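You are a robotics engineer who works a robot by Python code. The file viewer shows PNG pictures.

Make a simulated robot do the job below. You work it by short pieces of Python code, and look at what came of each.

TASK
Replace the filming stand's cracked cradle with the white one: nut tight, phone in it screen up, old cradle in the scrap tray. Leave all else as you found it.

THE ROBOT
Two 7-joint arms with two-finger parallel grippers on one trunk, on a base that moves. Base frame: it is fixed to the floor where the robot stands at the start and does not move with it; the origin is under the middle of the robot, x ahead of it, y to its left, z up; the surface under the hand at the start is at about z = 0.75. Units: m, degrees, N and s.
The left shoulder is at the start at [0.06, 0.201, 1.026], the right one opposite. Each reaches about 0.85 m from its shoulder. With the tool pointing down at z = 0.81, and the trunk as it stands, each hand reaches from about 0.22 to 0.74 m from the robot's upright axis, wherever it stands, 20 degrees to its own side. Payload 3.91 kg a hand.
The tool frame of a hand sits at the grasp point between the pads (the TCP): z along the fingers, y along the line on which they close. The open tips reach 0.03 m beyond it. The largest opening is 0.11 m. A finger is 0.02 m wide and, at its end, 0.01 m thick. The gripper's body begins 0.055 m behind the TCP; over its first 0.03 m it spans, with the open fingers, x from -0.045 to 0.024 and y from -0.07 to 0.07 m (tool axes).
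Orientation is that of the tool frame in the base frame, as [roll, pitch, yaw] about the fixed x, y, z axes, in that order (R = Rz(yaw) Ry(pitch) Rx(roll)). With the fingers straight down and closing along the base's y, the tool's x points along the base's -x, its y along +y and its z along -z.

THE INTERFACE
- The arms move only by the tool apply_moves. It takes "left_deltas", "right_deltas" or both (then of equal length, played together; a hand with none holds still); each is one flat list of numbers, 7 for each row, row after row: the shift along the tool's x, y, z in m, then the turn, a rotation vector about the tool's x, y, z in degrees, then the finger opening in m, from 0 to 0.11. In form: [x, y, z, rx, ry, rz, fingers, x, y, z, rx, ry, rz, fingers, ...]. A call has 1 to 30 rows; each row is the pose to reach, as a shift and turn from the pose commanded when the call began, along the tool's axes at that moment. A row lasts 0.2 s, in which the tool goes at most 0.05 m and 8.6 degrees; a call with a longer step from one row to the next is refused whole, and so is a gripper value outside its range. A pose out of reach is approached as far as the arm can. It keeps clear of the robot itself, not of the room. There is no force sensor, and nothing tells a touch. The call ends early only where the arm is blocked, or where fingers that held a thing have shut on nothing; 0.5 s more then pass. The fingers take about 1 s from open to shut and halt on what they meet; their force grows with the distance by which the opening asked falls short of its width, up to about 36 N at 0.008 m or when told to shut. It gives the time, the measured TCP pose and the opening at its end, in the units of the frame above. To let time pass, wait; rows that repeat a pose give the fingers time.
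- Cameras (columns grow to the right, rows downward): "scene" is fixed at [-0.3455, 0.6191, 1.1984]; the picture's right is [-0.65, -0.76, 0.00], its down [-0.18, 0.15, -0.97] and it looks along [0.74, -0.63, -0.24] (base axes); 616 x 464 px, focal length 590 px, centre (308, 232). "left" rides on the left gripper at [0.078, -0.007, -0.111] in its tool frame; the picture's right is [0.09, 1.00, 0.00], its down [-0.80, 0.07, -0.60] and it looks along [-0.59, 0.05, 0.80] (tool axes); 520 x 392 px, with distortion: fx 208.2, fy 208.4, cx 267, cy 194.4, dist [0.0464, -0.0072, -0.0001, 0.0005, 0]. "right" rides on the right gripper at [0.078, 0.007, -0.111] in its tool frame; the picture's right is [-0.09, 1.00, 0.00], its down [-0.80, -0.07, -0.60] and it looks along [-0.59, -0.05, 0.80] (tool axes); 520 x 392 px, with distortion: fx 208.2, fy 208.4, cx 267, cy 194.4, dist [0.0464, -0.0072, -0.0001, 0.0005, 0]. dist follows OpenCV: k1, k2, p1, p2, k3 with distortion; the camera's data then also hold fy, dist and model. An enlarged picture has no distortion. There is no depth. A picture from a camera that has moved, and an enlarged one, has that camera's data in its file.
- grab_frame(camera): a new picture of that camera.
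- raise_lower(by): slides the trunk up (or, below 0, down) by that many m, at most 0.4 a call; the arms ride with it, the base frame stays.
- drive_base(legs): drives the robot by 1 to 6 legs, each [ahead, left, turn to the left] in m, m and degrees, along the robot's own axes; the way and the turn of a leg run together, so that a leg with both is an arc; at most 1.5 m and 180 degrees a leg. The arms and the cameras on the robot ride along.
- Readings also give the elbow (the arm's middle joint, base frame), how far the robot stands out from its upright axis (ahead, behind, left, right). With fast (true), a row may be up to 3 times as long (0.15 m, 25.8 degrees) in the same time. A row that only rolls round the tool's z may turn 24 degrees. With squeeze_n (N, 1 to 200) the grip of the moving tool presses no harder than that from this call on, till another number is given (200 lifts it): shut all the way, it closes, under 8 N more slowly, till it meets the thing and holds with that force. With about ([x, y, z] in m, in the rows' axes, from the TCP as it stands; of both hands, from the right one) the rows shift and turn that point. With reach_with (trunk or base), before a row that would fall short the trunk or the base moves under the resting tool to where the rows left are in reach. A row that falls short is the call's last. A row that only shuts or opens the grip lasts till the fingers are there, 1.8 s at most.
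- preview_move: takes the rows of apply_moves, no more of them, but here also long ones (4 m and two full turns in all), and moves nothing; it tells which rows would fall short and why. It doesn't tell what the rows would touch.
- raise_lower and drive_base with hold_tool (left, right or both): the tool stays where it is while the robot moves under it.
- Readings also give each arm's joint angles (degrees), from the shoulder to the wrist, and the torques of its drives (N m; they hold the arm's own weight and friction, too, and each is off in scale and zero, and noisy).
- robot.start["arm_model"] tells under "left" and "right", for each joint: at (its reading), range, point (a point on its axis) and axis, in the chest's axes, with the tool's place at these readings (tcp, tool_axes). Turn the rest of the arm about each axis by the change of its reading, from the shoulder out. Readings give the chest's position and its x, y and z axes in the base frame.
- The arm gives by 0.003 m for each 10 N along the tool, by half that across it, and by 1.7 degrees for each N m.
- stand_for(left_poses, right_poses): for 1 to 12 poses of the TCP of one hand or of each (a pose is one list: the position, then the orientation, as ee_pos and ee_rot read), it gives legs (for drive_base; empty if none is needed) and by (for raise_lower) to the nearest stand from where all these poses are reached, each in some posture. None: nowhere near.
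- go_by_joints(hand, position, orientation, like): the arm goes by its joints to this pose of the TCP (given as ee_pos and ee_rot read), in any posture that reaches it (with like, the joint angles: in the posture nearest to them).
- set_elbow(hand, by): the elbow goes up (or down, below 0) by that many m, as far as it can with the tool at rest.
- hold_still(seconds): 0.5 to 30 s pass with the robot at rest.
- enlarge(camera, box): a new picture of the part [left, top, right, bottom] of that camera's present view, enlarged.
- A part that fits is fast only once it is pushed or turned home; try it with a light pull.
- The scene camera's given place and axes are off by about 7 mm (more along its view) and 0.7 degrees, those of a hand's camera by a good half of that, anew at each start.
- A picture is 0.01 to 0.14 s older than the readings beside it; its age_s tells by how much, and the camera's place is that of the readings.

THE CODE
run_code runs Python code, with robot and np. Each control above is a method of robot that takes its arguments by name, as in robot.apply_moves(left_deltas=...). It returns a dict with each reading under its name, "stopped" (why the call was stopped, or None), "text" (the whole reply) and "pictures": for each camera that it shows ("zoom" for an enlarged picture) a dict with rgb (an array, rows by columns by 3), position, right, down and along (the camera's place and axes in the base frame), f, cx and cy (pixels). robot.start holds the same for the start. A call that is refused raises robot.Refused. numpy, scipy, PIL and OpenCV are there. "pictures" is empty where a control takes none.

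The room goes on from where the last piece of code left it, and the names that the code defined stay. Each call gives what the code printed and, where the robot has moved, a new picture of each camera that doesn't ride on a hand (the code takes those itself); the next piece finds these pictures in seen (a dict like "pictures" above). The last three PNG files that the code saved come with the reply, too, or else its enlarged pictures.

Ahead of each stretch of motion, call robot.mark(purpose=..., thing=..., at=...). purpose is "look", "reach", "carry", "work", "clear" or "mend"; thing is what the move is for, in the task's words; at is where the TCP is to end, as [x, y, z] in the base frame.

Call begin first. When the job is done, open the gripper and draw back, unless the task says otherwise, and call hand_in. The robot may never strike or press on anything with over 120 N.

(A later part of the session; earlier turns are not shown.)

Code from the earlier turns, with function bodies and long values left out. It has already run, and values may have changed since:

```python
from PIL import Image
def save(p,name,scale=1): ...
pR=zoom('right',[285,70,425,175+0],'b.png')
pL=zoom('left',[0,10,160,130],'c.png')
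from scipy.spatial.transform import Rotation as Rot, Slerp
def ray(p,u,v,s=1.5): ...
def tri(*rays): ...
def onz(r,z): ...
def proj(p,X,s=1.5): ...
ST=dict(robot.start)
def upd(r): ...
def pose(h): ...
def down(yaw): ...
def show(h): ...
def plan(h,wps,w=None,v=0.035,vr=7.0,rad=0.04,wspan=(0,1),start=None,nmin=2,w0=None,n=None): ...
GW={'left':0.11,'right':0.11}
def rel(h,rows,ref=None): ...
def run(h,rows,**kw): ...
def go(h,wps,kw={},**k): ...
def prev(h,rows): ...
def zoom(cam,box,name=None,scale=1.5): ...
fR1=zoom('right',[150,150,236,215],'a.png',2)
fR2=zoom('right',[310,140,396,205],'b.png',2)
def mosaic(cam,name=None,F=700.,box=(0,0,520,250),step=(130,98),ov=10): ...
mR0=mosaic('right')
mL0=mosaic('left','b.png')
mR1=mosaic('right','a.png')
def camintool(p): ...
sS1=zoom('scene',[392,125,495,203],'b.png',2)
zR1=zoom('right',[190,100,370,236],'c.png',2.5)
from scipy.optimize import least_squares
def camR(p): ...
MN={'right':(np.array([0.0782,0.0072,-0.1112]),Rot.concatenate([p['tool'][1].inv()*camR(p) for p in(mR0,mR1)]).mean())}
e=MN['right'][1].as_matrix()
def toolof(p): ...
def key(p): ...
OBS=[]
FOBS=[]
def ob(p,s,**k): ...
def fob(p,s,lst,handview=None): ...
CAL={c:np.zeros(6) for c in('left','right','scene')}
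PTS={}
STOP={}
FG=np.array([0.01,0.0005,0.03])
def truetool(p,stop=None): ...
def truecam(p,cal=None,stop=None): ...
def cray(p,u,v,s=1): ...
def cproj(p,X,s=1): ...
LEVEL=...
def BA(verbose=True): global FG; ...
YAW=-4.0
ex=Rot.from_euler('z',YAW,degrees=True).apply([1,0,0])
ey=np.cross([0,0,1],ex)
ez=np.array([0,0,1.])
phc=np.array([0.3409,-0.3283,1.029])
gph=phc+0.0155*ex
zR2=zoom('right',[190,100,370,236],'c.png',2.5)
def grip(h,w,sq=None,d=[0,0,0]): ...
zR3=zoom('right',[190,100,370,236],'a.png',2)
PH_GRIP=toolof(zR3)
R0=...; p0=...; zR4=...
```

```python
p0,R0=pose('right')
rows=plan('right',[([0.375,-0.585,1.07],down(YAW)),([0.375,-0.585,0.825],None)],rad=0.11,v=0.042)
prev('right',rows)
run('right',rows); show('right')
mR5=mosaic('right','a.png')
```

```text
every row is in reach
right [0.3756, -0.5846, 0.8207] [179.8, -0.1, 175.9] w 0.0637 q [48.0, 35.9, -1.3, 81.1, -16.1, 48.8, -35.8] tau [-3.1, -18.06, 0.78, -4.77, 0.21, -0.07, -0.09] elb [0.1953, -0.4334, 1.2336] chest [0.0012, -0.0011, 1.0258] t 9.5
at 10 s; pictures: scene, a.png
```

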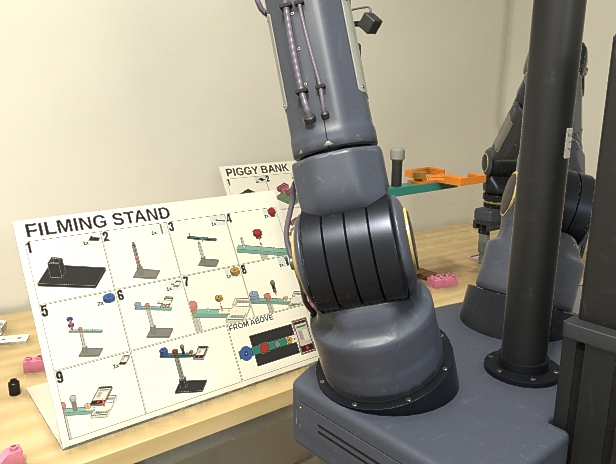

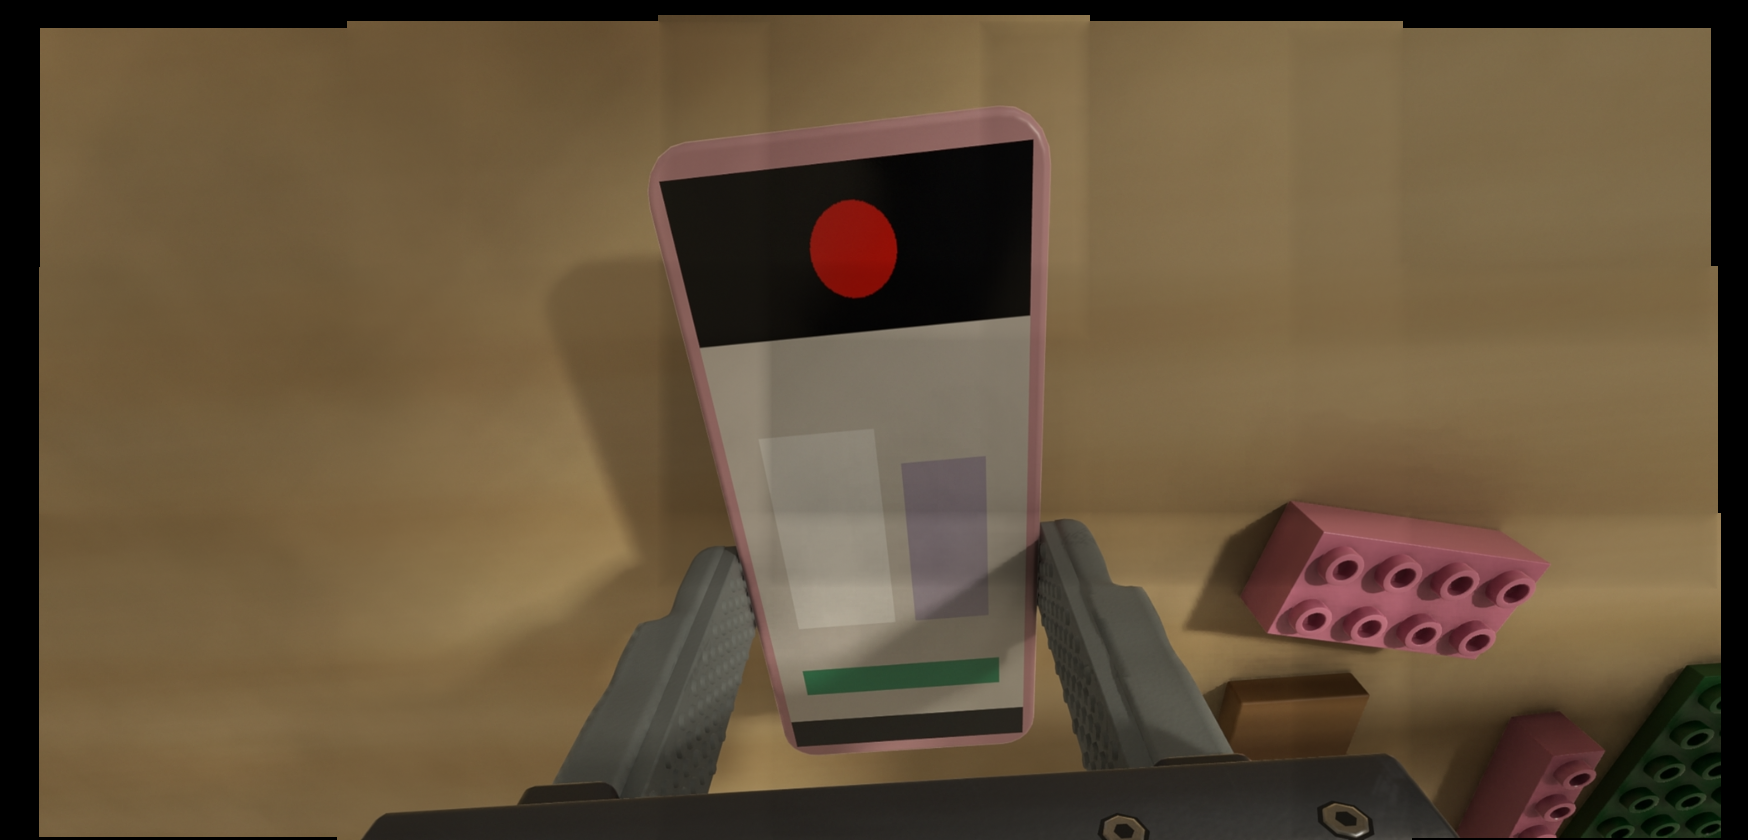

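```python
ob(mR5,1,kb=(1292,502),kt=(1325,532),k1=(1346,567),k2=(1313,620),k4=(1517,591),k8=(1478,641),br=(1351,673))
ob(zR1,2.5,kb=(98,172),kt=(80,190),k1=(102,226),k2=(103,277),br=(246,356))
ob(zR2,2.5,kb=(45,200),kt=(24,222),k1=(48,261),k2=(52,318))
ob(mR0,1,k1=(854,432),k2=(851,450),k4=(911,443.5),k8=(906.5,462))
BA(['kb','kt','k1','k2','k4','k8','br','nut','pin','piggy','base1','shTR','c1','c2','c3','c4','tabc','tabr'])
zoom('scene',[455,225,515,270],'b.png',1.5);
```

```text
rms 0.5228266173978615
left [-1.2905 -6.9219 -1.2435] [-0.0216 -0.3575  0.1128] sd [0.5641 0.5663 0.7959]
right [1.061  0.824  3.1577] [ 0.0004  0.1354 -0.0543] sd [0.3652 0.3785 0.6774]
scene [-4.5821  5.0632 -6.636 ] [-0.1334  0.4316 -0.3594] sd [4.3156 4.2735 4.5341]
FG [0.0096 0.0009 0.0299]
base1 [ 0.2857 -0.2827  0.7619] [0.8334 0.8558 2.0327]
br [ 0.4594 -0.4466  0.7502] [0.9238 0.7453 1.2263]
c1 [ 0.2685 -0.3601  1.0288] [0.4313 0.4556 0.8158]
c2 [ 0.2737 -0.2869  1.0287] [0.413  0.3963 0.7926]
c3 [ 0.4139 -0.2967  1.0288] [0.5525 0.3857 0.7953]
c4 [ 0.4087 -0.3701  1.0287] [0.5063 0.4163 0.7823]
k1 [ 0.4028 -0.4714  0.7731] [0.7617 0.6236 1.166 ]
k2 [ 0.4184 -0.4764  0.7727] [0.7988 0.6247 1.177 ]
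k4 [ 0.4178 -0.4245  0.772 ] [1.1151 1.1893 1.5679]
k8 [ 0.4333 -0.4295  0.7722] [1.2267 1.1658 1.5781]
kb [ 0.3941 -0.4758  0.7496] [0.7836 0.6393 1.2793]
kt [ 0.3934 -0.4761  0.7685] [0.7577 0.6166 1.1976]
nut [ 0.3462 -0.2561  1.0362] [0.3863 0.3625 0.7458]
piggy [ 0.5875 -0.4897  0.7565] [1.7665 1.6258 2.4235]
pin [ 0.3442 -0.282   1.0232] [0.3806 0.3514 0.7511]
shTR [0.4553 0.0005 1.0167] [1.124  0.9817 1.5751]
tabc [ 0.3327 -0.2407  1.0181] [0.4069 0.4041 0.8239]
tabr [ 0.3288 -0.2905  1.0196] [0.3762 0.348  0.7634]
at 10 s; pictures: b.png
```

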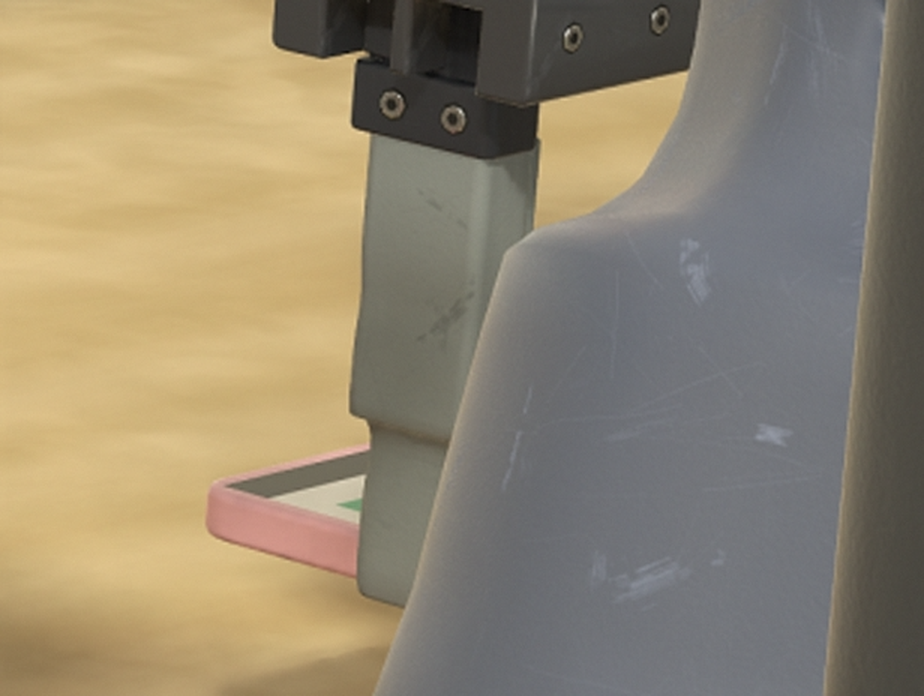

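```python
p0,R0=pose('right')
go('right',[([p0[0],p0[1],0.7815],None)],v=0.014); show('right')
robot.mark(purpose='clear',thing='phone',at=[p0[0],p0[1],0.7815])
grip('right',0.082); show('right')
PH_TAB=pose('right')
zR6=zoom('right',[170,20,400,236],'a.png',2)
V=np.array([onz(cray(zR1,*uv,2.5),1.0362) for uv in [(1132,168),(1188,178),(1224,215),(1231,268),(1210,323),(1165,366),(1106,386),(1050,378),(1010,343),(1001,290),(1026,234),(1073,190)]])
c=V.mean(0);d=V-c;print(c,np.linalg.norm(d,axis=1),np.degrees(np.arctan2(d[:,1],d[:,0]))%30)
print(onz(cray(zR4,970,181,2),1.0368),onz(cray(zR4,753,164,2),1.024))
```

```text
right [0.3753, -0.5864, 0.7823] [179.8, -0.1, 175.9] w 0.0637 q [48.8, 40.5, -1.8, 80.4, -16.3, 44.8, -35.7] tau [-3.69, -18.04, 0.56, -4.58, 0.12, -0.03, -0.04] elb [0.2081, -0.4469, 1.2118] chest [0.0012, -0.0011, 1.0258] t 10.9
right [0.3754, -0.5866, 0.7824] [179.6, -0.2, 176.2] w 0.0819 q [48.8, 40.5, -1.7, 80.2, -16.3, 45.0, -36.1] tau [-3.54, -16.8, 0.52, -4.45, 0.17, 0.01, -0.06] elb [0.2081, -0.4469, 1.2118] chest [0.0011, -0.001, 1.0258] t 11.7
[ 0.3462 -0.2559  1.0362] [0.014  0.0139 0.0138 0.0137 0.014  0.0143 0.0143 0.0143 0.0144 0.0143
 0.0138 0.0137] [27.1132 27.8672 28.3697 28.4082 28.3128 28.7071 28.232  27.5922 26.444
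 26.4452 26.1681 26.2694]
[ 0.3456 -0.2545  1.0368] [ 0.3436 -0.2807  1.024 ]
at 12 s; pictures: scene, a.png
```

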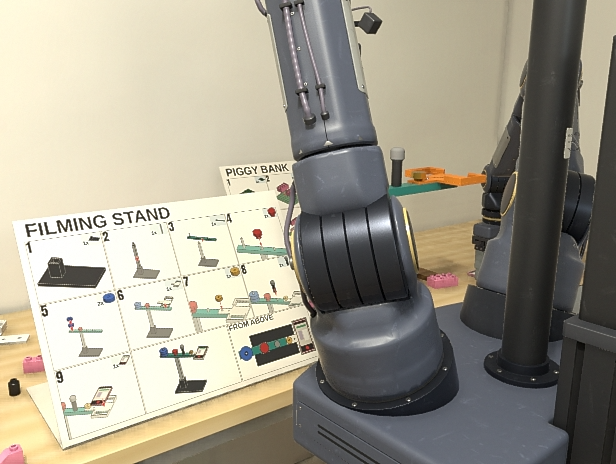

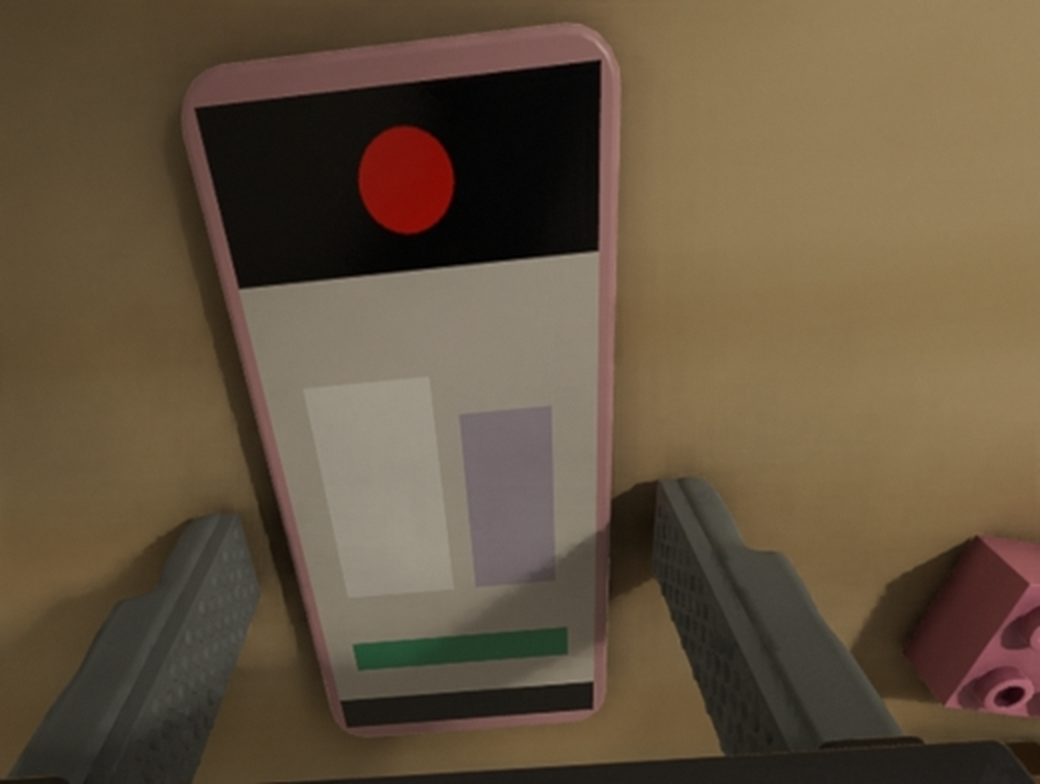

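```python
NUT=np.array([0.3459,-0.2548,1.0367])
robot.mark(purpose='reach',thing='nut',at=[NUT[0],NUT[1],1.056])
p0,R0=pose('right')
rows=plan('right',[(p0+0.05*ez,None),([0.372,-0.55,1.11],down(-75)),([NUT[0],NUT[1],1.09],down(-137.5))],rad=0.11,v=0.042,vr=8,w=0.040,wspan=(0.2,0.8))
prev('right',rows);print(len(rows))
run('right',rows); show('right')
mR7=mosaic('right','a.png')
sS7=zoom('scene',[385,125,488,203],'b.png',2)
zL7=zoom('left',[0,10,160,130],'c.png',2)
```

```text
every row is in reach
20
right [0.348, -0.2516, 1.0888] [180.0, 0.1, 42.7] w 0.0395 q [-0.1, -2.6, 8.7, 105.3, -19.9, 81.0, 150.0] tau [-1.77, -5.34, 1.16, -6.32, 0.3, 0.05, -0.12] elb [0.0454, -0.3192, 1.3441] chest [0.0006, -0.0005, 1.0254] t 16.2
at 16 s; pictures: scene, a.png, b.png, c.png
```

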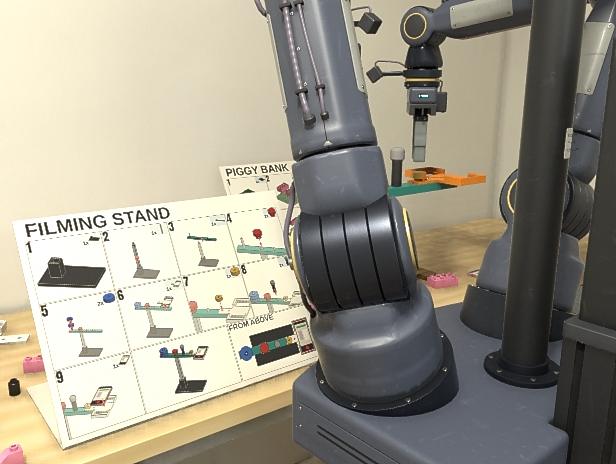

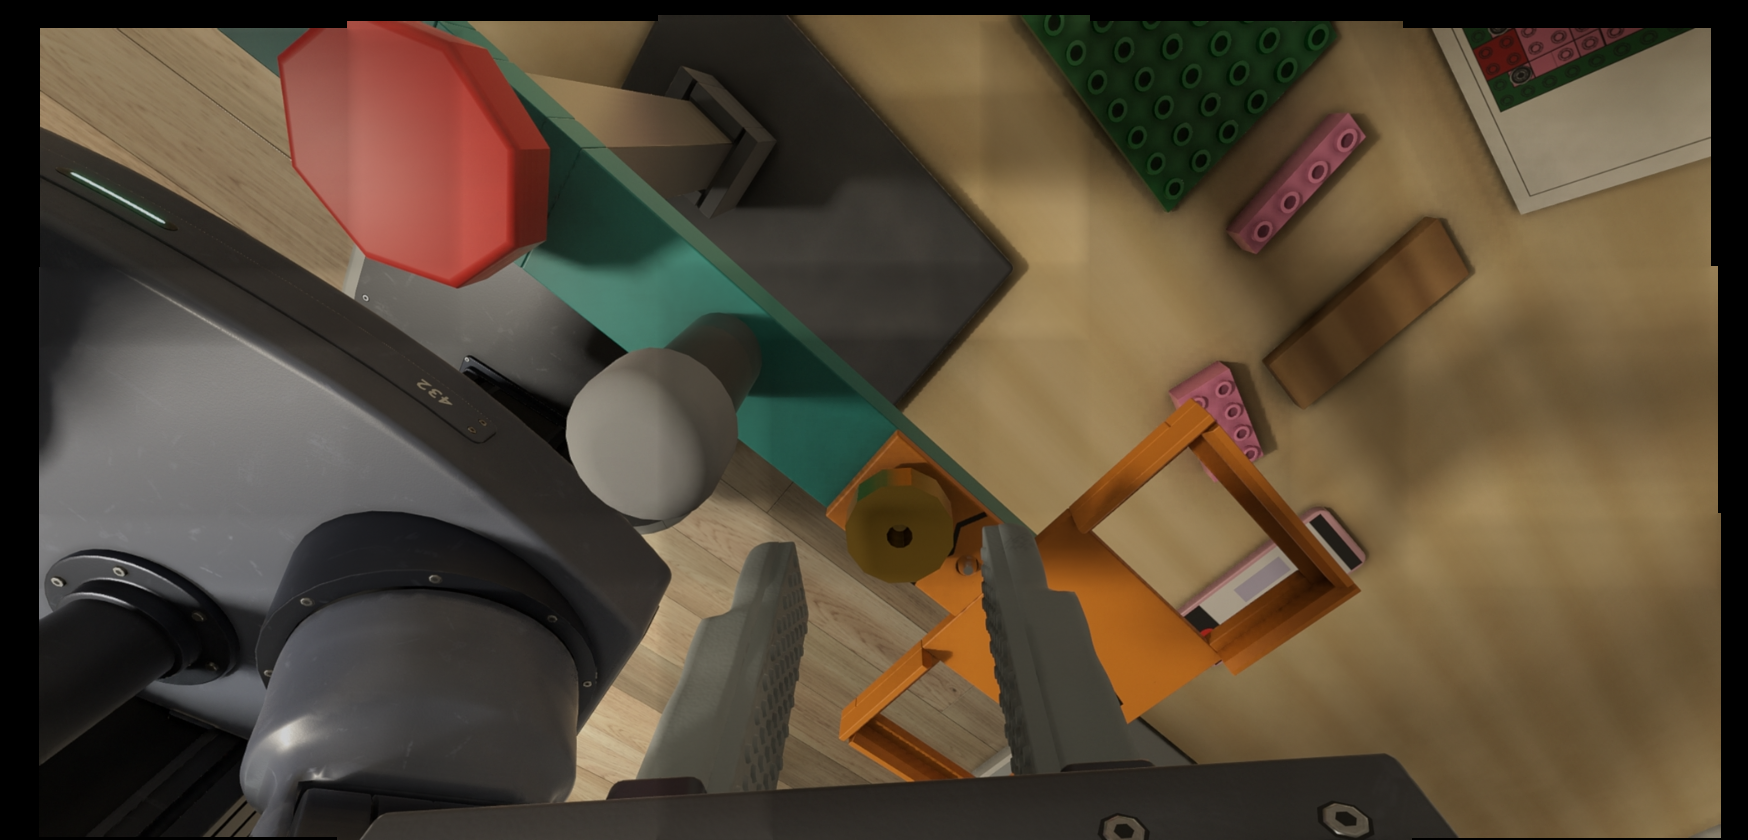

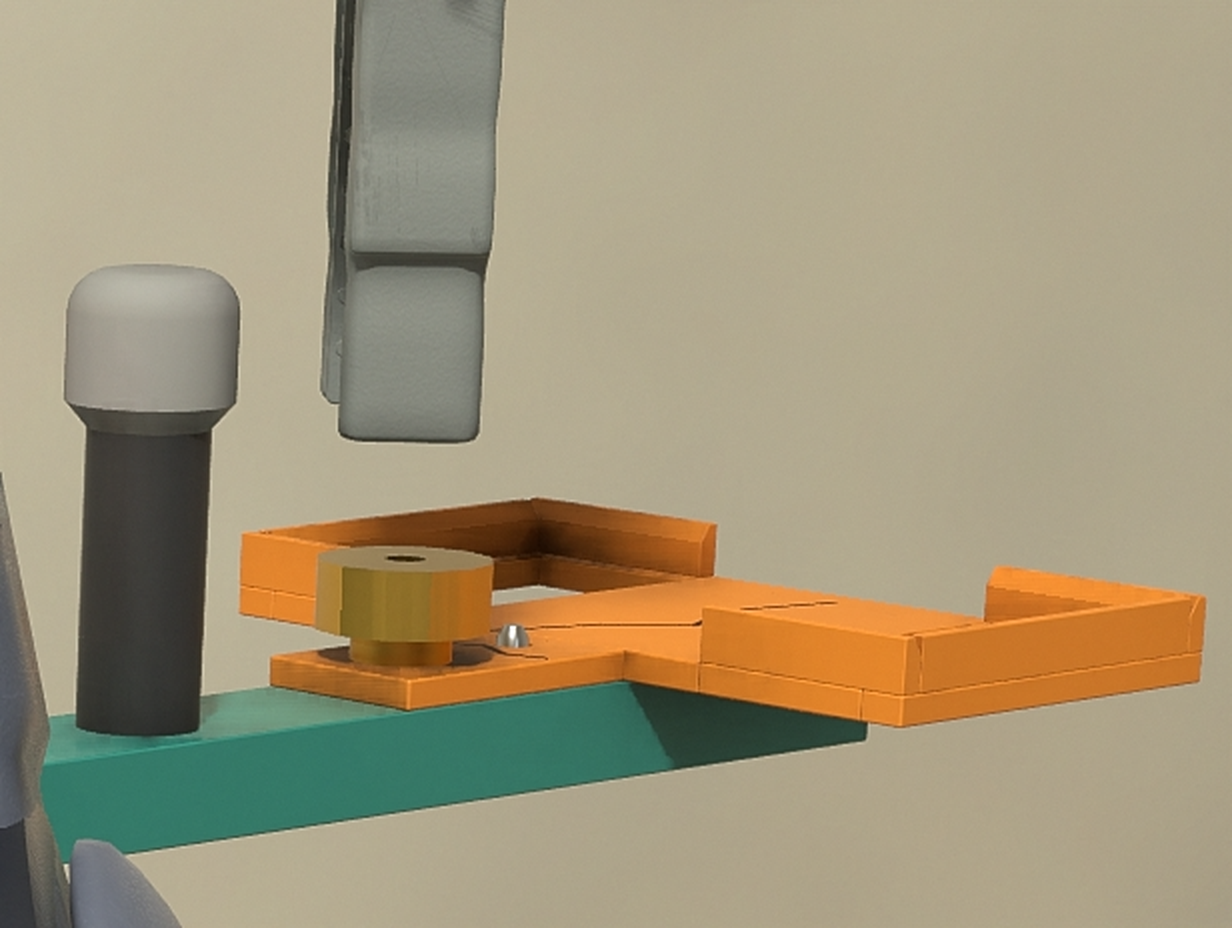

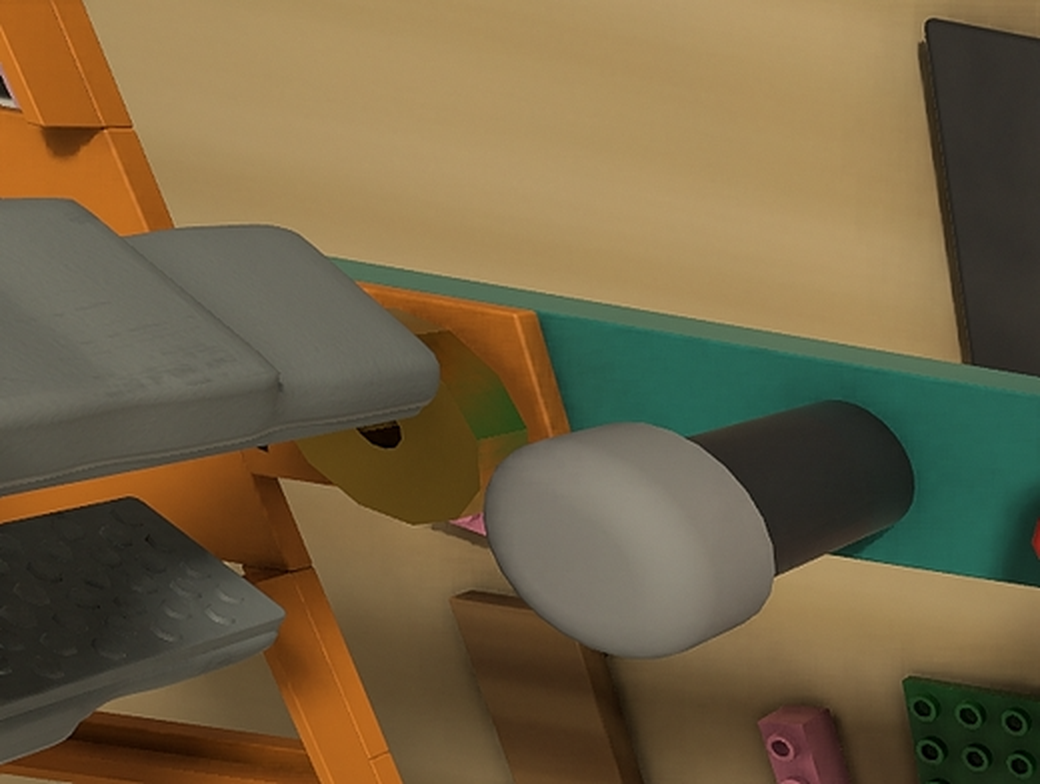

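```python
ob(mR7,1,nutb=(899.5,536.5),pinb=(969,568),tabcb=(826,515),tabf=(897,434),c3b=(1196,400),c4b=(1361,591),c2b=(839,739),piggy=(1521,213),k8=(1224.5,388.5),k2=(1251,454))
ob(sS7,2,nutb=(405,558),pinb=(513,625),tabcb=(410,681),tabf=(271,657),c3b=(242,534),c4b=(536,498),c2b=(908,638),c1b=(1206,597))
ob(zR4,2,nutb=(970,181),pinb=(753,164))
ob(zL7,2,tabcb=(536,312))
OBS[:]=[o for o in OBS if o[1]!='c1b']
fob(mR7,1,[(1,-1,795,542),(-1,-1,807,612),(1,1,983,526)])
LEVEL[2]=['shBR','piggy2']
BA(['nutb','pinb','tabcb','tabf','c2b','c3b','c4b','nut'])
def cur(h):
    p=robot.grab_frame(camera=h)['pictures'][h];p['cam']=h;p['tool']=pose0(h);return truetool(p)
if 'pose0' not in globals(): pose0=pose
print(truetool(mR7)[0],truetool(mR7)[1].as_euler('xyz',degrees=True))
```

```text
rms 0.5786323722765622
outlier scene c3b [-5.1792  0.5659]
left [-1.3442 -6.7742 -1.2673] [-0.0001 -0.4133  0.0705] sd [0.5028 0.5162 0.7435]
right [0.9495 0.9293 3.2553] [ 0.0066  0.0945 -0.0477] sd [0.3193 0.2323 0.6276]
scene [-8.4079  8.8497 -6.3258] [-0.1505  0.3879 -0.4408] sd [4.2326 3.8626 4.189 ]
FG [0.0096 0.0009 0.0299]
c2b [ 0.2734 -0.2855  1.0296] [0.5693 0.5468 0.8162]
c3b [ 0.4139 -0.2903  1.0291] [0.4947 0.6614 0.9775]
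c4b [ 0.4089 -0.3685  1.03  ] [0.4996 0.8992 0.9456]
nut [ 0.3464 -0.256   1.0358] [0.3341 0.324  0.7052]
nutb [ 0.3464 -0.2542  1.0364] [0.3975 0.384  0.7484]
pinb [ 0.3447 -0.2804  1.0227] [0.4022 0.3831 0.789 ]
tabcb [ 0.3325 -0.2393  1.0196] [0.4444 0.4642 0.832 ]
tabf [ 0.3621 -0.2413  1.0197] [0.473  0.4743 0.8829]
[ 0.3473 -0.2512  1.0889] [179.9285   0.0412  42.6508]
at 16 s; pictures: none, as the robot has not moved
```

```python
OBS[:]=[o for o in OBS if o[1]!='c3b']
_pc={}
def pose(h):
    k=(h,ST['clock'],tuple(ST[h+'_ee_pos']))
    if k not in _pc: _pc[k]=cur(h)
    return _pc[k][0].copy(),_pc[k][1]
def zoom(cam,box,name=None,scale=1.5):
    p=robot.enlarge(camera=cam,box=[int(round(b)) for b in box])['pictures']['zoom']
    if name: save(p,name,scale)
    p['cam']=cam
    if cam!='scene': p['tool']=pose0(cam); p['w']=ST[cam+'_gripper_width']
    return p
def yawof(h):
    x=-pose(h)[1].apply([1,0,0]);return np.degrees(np.arctan2(x[1],x[0]))
NUT=np.array([0.3464,-0.2543,1.0364])
go('right',[([NUT[0],NUT[1],1.0555],down(-137.5))],v=0.015); show('right');print(pose('right')[0])
NB=[222,135,312,203]
def look():
    a=zoom('right',NB,'a.png',2); b=zoom('scene',[385,140,465,200],'b.png',1.5); return a,b
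zN0,sN0=look()
pt,Rt=truetool(zN0);print('axis at nut top',cproj(zN0,pt+Rt.apply([0,0,pt[2]-NUT[2]]),2))
```

```text
right [0.3448, -0.255, 1.0571] [-179.9, 0.1, 42.7] w 0.0395 q [1.1, -2.0, 7.3, 110.1, -20.5, 75.1, 149.4] tau [-1.49, -5.3, 1.09, -6.23, 0.2, 0.03, -0.1] elb [0.049, -0.3187, 1.342] chest [0.0007, -0.0006, 1.0254] t 17.4
[ 0.344  -0.255   1.0579]
axis at nut top [500.0189 471.6085]
at 17 s; pictures: scene, a.png, b.png
```

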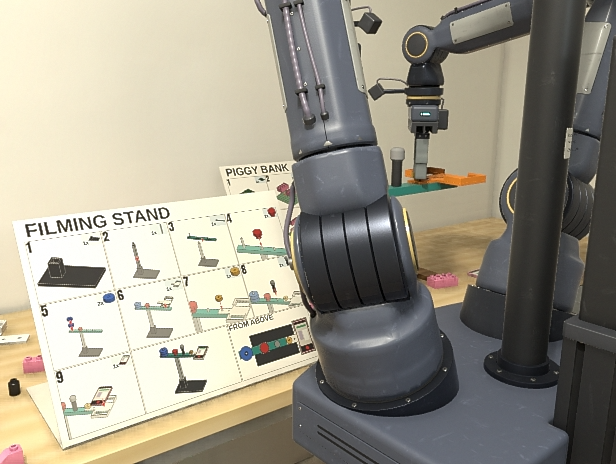

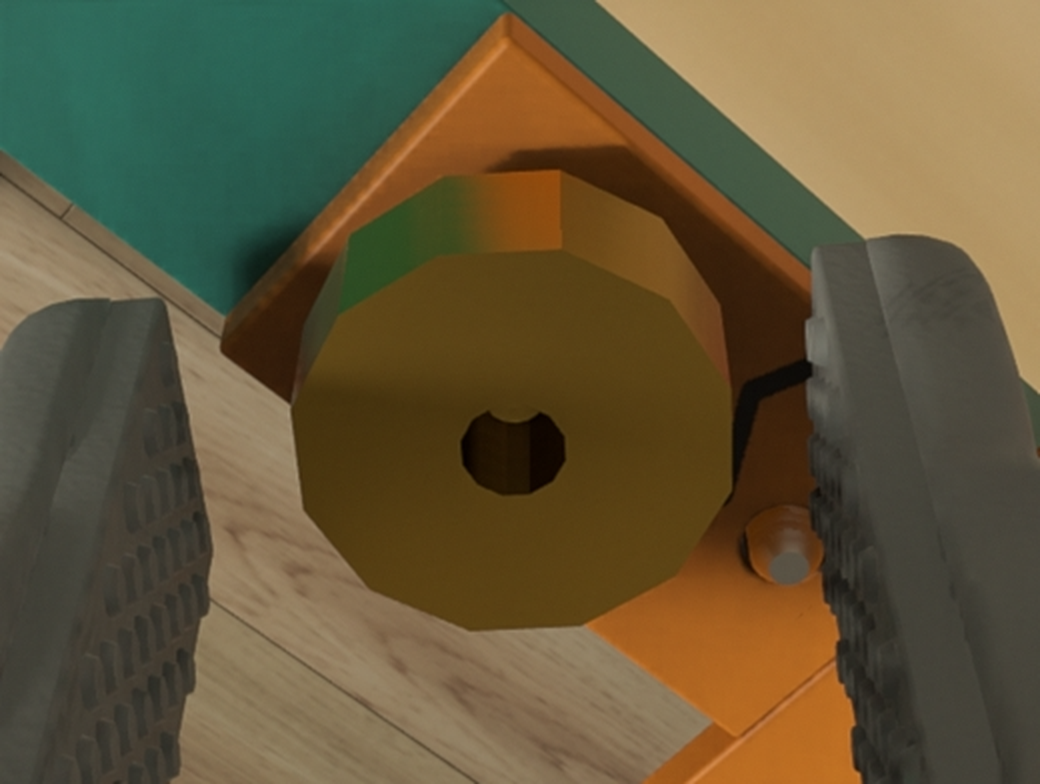

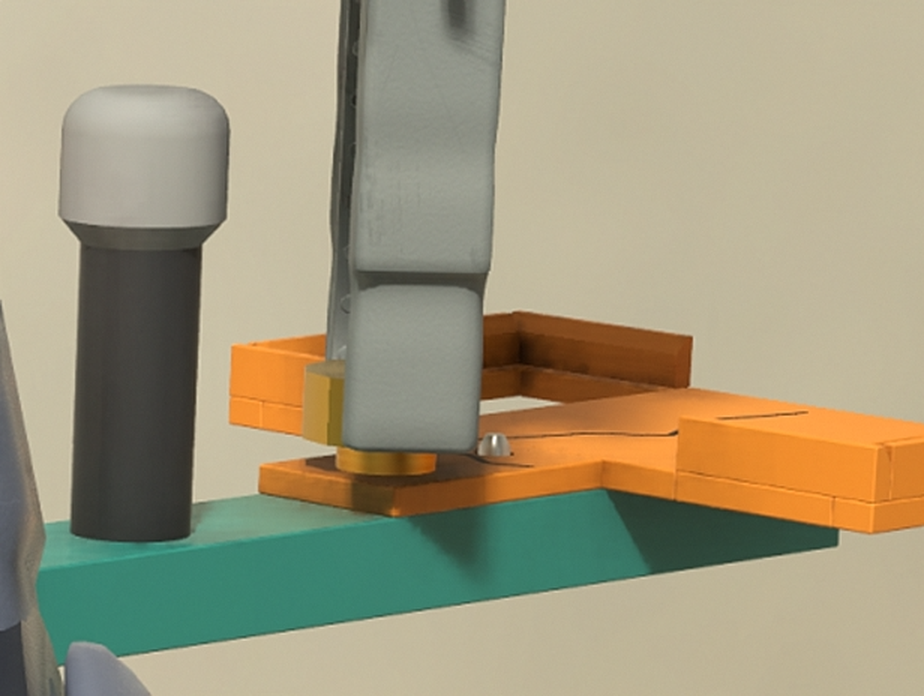

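```python
X=onz(cray(zN0,513,451,2),NUT[2]);print(X)
p0,R0=pose('right');tg=np.array([X[0],X[1],1.0562])
run('right',[(tg,R0,0.036),(tg,R0,0.0)],squeeze_n=200); show('right');print(pose('right')[0])
zoom('right',NB,'c.png',2)
def roll(h,deg,dz=0,w=None,step=20,d=(0,0,0)):
    """deg: anticlockwise from above; pure tool-z roll from the commanded pose"""
    n=max(1,int(np.ceil(abs(deg)/step))); w=GW[h] if w is None else w; rows=[]
    for i in range(1,n+1): rows+=[d[0]*i/n,d[1]*i/n,-dz*i/n,0,0,-deg*i/n,w]
    r=upd(robot.apply_moves(**{h+'_deltas':[float(x) for x in rows]}));GW[h]=w
    if r['stopped']: print(r['text'])
    return r
robot.mark(purpose='work',thing='nut',at=tg.tolist())
roll('right',30,step=6); show('right');print(pose('right')[0],yawof('right'))
zN1,sN1=look()
```

```text
[ 0.3457 -0.2547  1.0364]
right [0.347, -0.2555, 1.0548] [-180.0, 0.0, 42.2] w 0.0269 q [1.2, -1.5, 7.3, 110.0, -20.6, 74.7, 150.0] tau [-1.65, -4.86, 1.05, -5.85, 0.09, -0.02, -0.07] elb [0.0499, -0.3156, 1.3455] chest [0.0007, -0.0005, 1.0254] t 18.3
[ 0.3473 -0.2551  1.0551]
right [0.3474, -0.2555, 1.0549] [-179.9, 0.2, 72.4] w 0.0269 q [0.7, -1.4, 6.8, 109.9, -20.7, 74.8, 119.8] tau [-2.03, -5.28, 1.29, -6.26, -0.07, -0.16, -0.1] elb [0.0499, -0.3156, 1.3455] chest [0.0007, -0.0005, 1.0254] t 19.7
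[ 0.3468 -0.2547  1.0556] -107.56256193449371
at 20 s; pictures: scene, c.png, a.png, b.png
```

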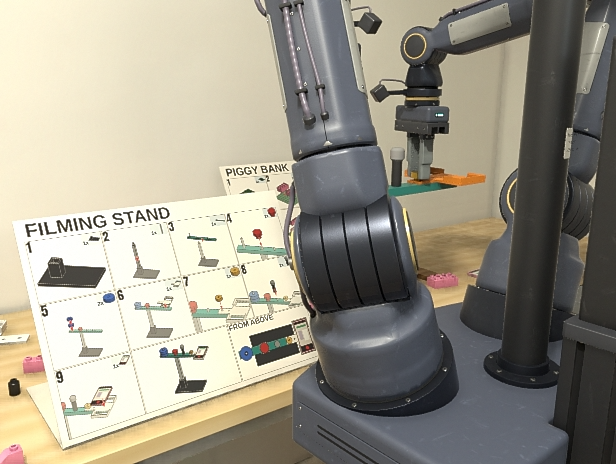

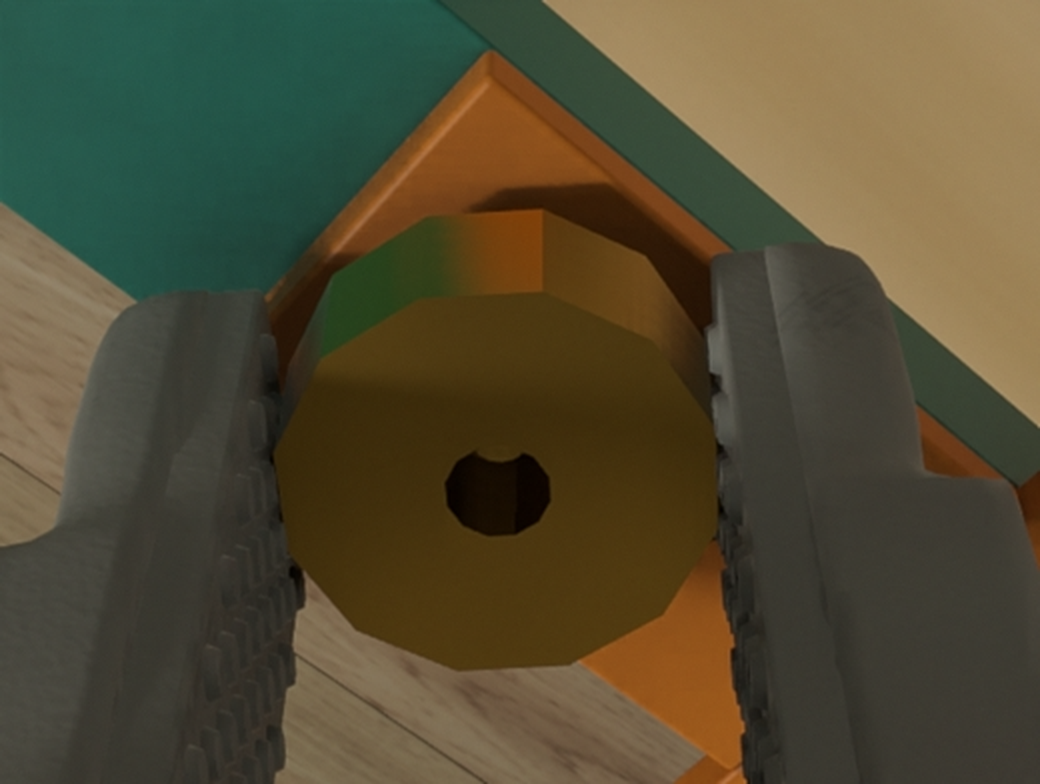

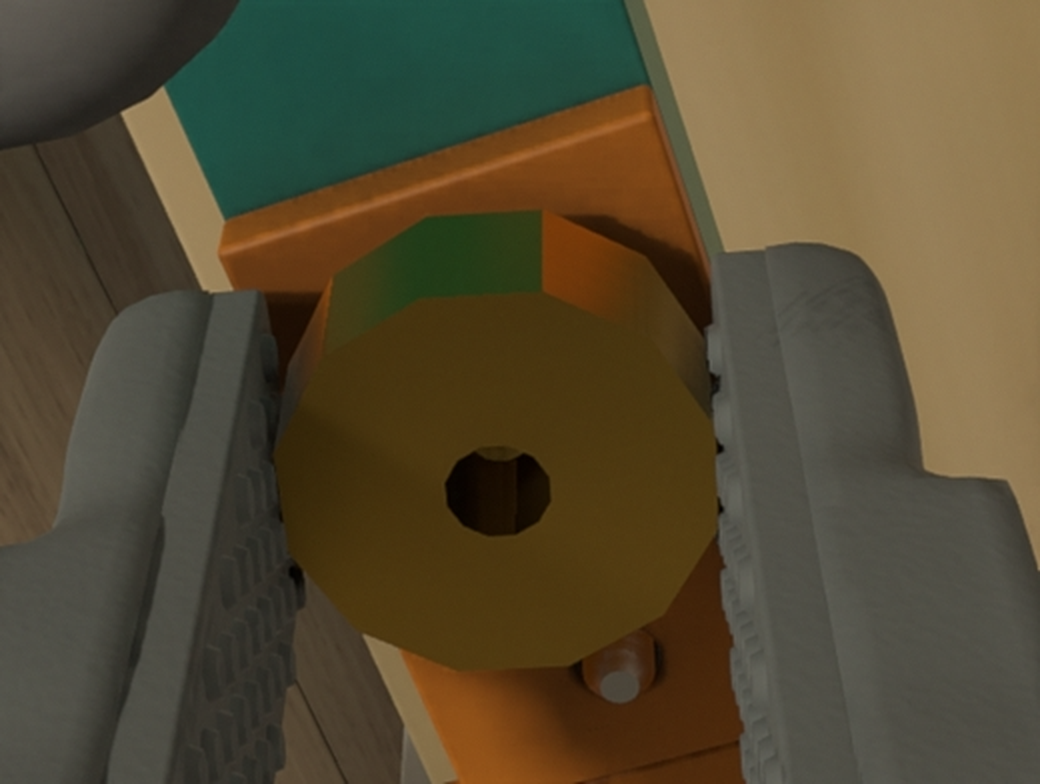

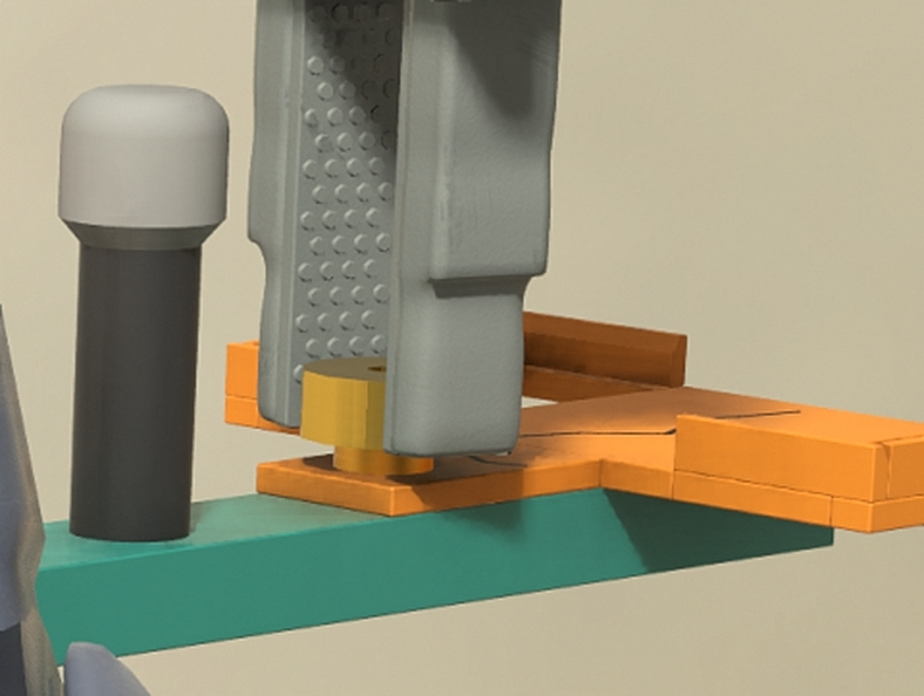

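```python
rows=[]
for i in range(1,15): rows+=[0,0,-0.0015*i/14,0,0,-270*i/14,0]
t=robot.preview_move(right_deltas=rows)['text'];print(t)
if 'every row' in t:
    roll('right',270,dz=0.0018); show('right');print(pose('right')[0],yawof('right'))
    zN2,sN2=look()
```

```text
every row is in reach
right [0.3481, -0.2563, 1.0562] [179.8, 0.1, -17.5] w 0.0269 q [-3.6, -1.4, 2.5, 109.8, -20.8, 75.0, -150.4] tau [-1.54, -5.94, 0.97, -6.84, -0.2, 0.04, -0.1] elb [0.0518, -0.318, 1.3427] chest [0.0009, -0.0004, 1.0253] t 22.9
[ 0.3476 -0.2559  1.0569] 162.55540229293533
at 23 s; pictures: scene, a.png, b.png
```

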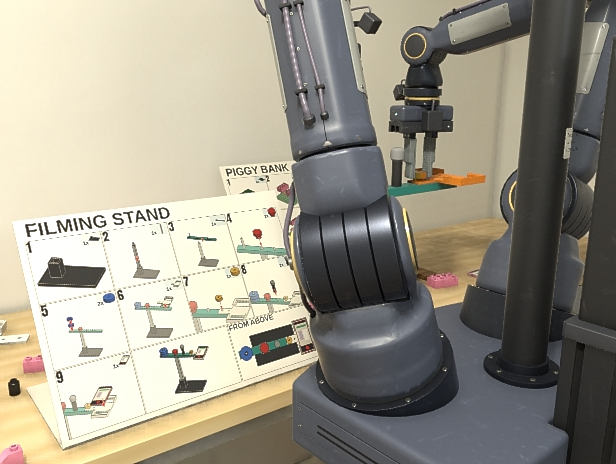

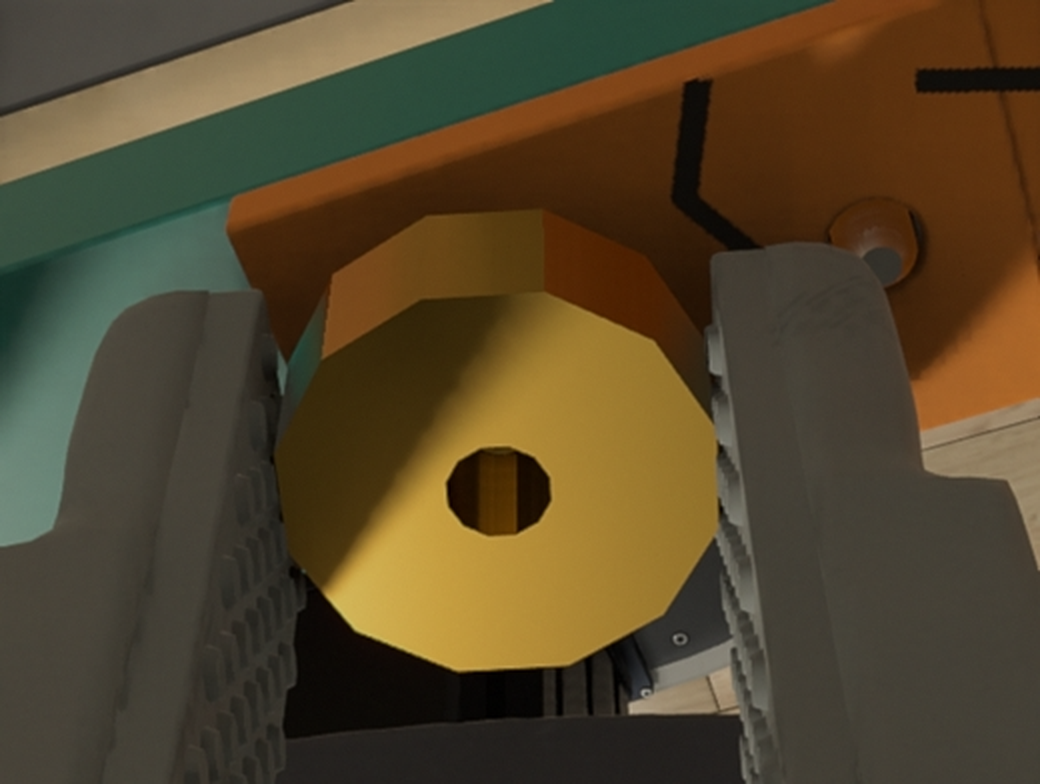

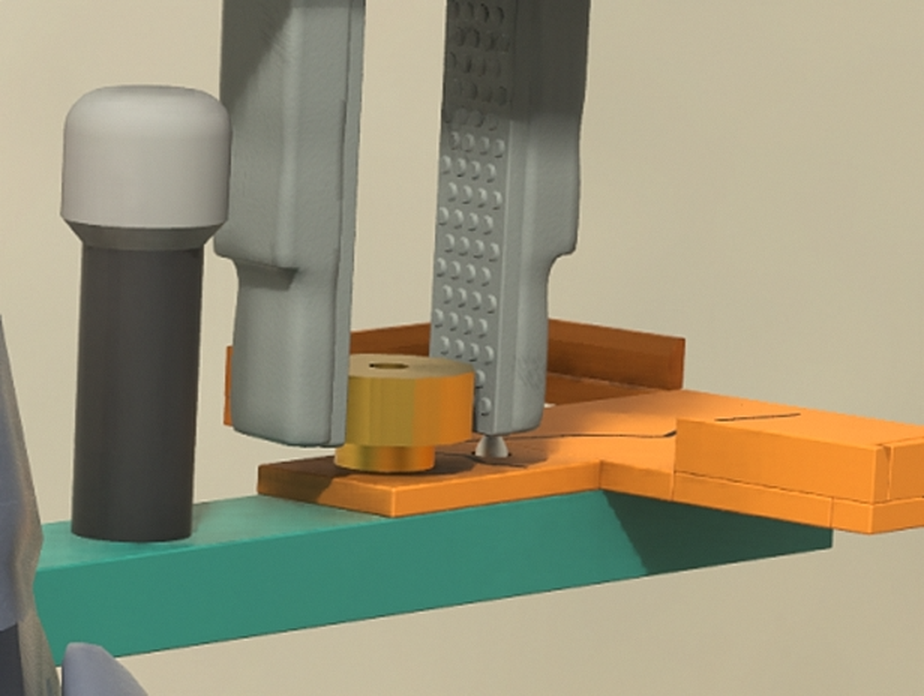

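```python
SB=[402,165,442,195]
def sheet(ims,name,cols=2):
    ims=[i['rgb'] if isinstance(i,dict) else i for i in ims];h_=max(i.shape[0] for i in ims);w_=max(i.shape[1] for i in ims)
    out=np.zeros((h_*int(np.ceil(len(ims)/cols)),w_*cols,3),np.uint8)
    for k,i in enumerate(ims): out[k//cols*h_:k//cols*h_+i.shape[0],k%cols*w_:k%cols*w_+i.shape[1]]=i
    Image.fromarray(out).save(name)
def raw(h,rows,**kw):
    r=upd(robot.apply_moves(**{h+'_deltas':[float(x) for row in rows for x in row]},**kw));GW[h]=rows[-1][-1]
    if r['stopped']: print(r['text'])
    return r
def rewind(deg,dz):
    n=int(np.ceil(abs(deg)/23.5))
    return raw('right',[[0,0,0,0,0,0,0.037]]+[[0,0,-dz*i/n,0,0,-deg*i/n,0.037] for i in range(1,n+1)])
def stroke(deg,dz,step=22,**kw):
    n=int(np.ceil(abs(deg)/step))
    return raw('right',[[0,0,0,0,0,0,0]]+[[0,0,-dz*i/n,0,0,-deg*i/n,0] for i in range(1,n+1)],**kw)
s_a=zoom('scene',SB)
rewind(-300,-0.0005);print(pose('right')[0],yawof('right'))
s_b=zoom('scene',SB);z_b=zoom('right',NB)
stroke(300,0.002);show('right');print(pose('right')[0],yawof('right'))
s_c=zoom('scene',SB);z_c=zoom('right',NB)
sheet([s_a,s_b,s_c],'a.png',3);sheet([z_b,z_c],'b.png')
```

```text
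[ 0.3483 -0.2547  1.0574] -137.82377589677807
right [0.3479, -0.255, 1.0577] [179.8, -0.1, -17.6] w 0.0249 q [-4.1, -1.6, 2.2, 109.7, -20.8, 75.1, -150.2] tau [-1.28, -5.02, 1.01, -6.31, -0.16, 0.06, -0.13] elb [0.0508, -0.3171, 1.3424] chest [0.0007, -0.0005, 1.0254] t 30.3
[ 0.3475 -0.2553  1.0583] 162.45832602026385
at 30 s; pictures: scene, a.png, b.png
```

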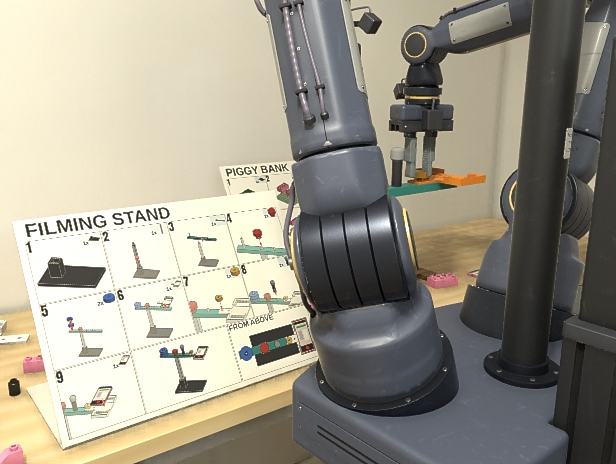

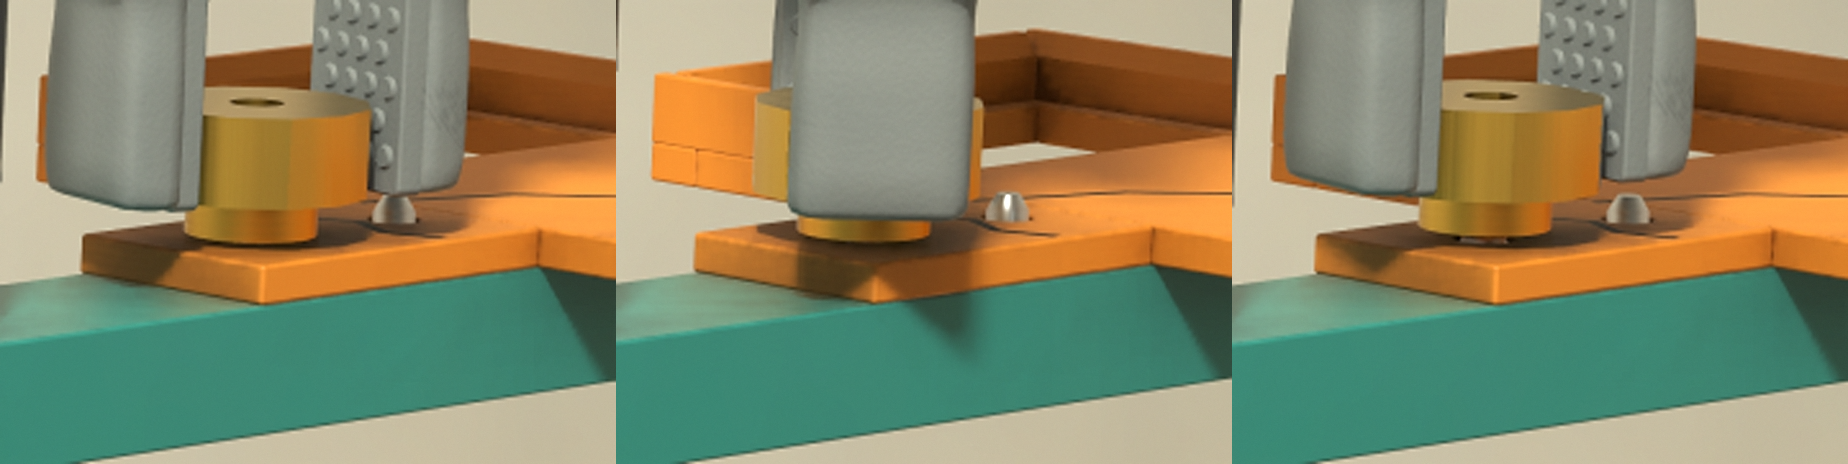

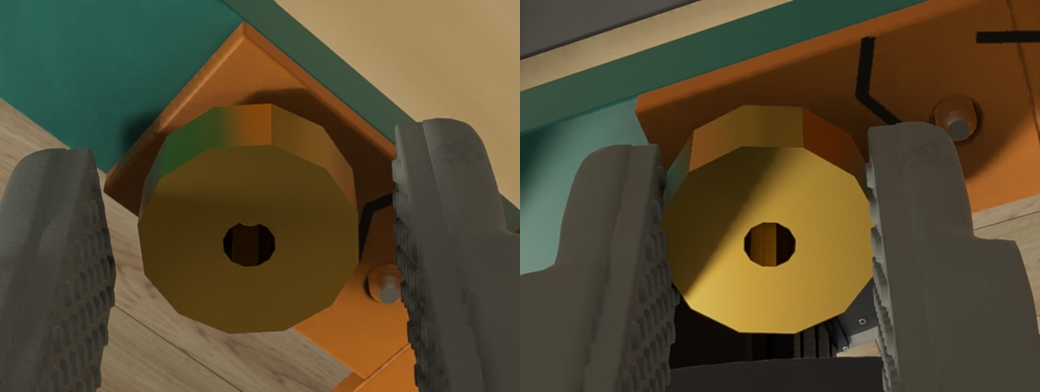

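```python
raw('right',[[0,0,-0.002,0,0,0,0]]);show('right');print(pose('right')[0])
s_d=zoom('scene',SB);z_d=zoom('right',NB)
sheet([s_c,s_d,z_c,z_d],'a.png',2)
```

```text
right [0.3459, -0.2548, 1.0578] [179.6, -0.1, -17.7] w 0.0249 q [-4.3, -1.6, 2.4, 109.7, -21.0, 75.4, -149.6] tau [-2.02, -7.02, 1.21, -7.79, -0.63, 0.19, -0.05] elb [0.0474, -0.3153, 1.3441] chest [0.001, -0.0003, 1.0252] t 30.7
[ 0.3467 -0.2547  1.0587]
at 31 s; pictures: scene, a.png
```

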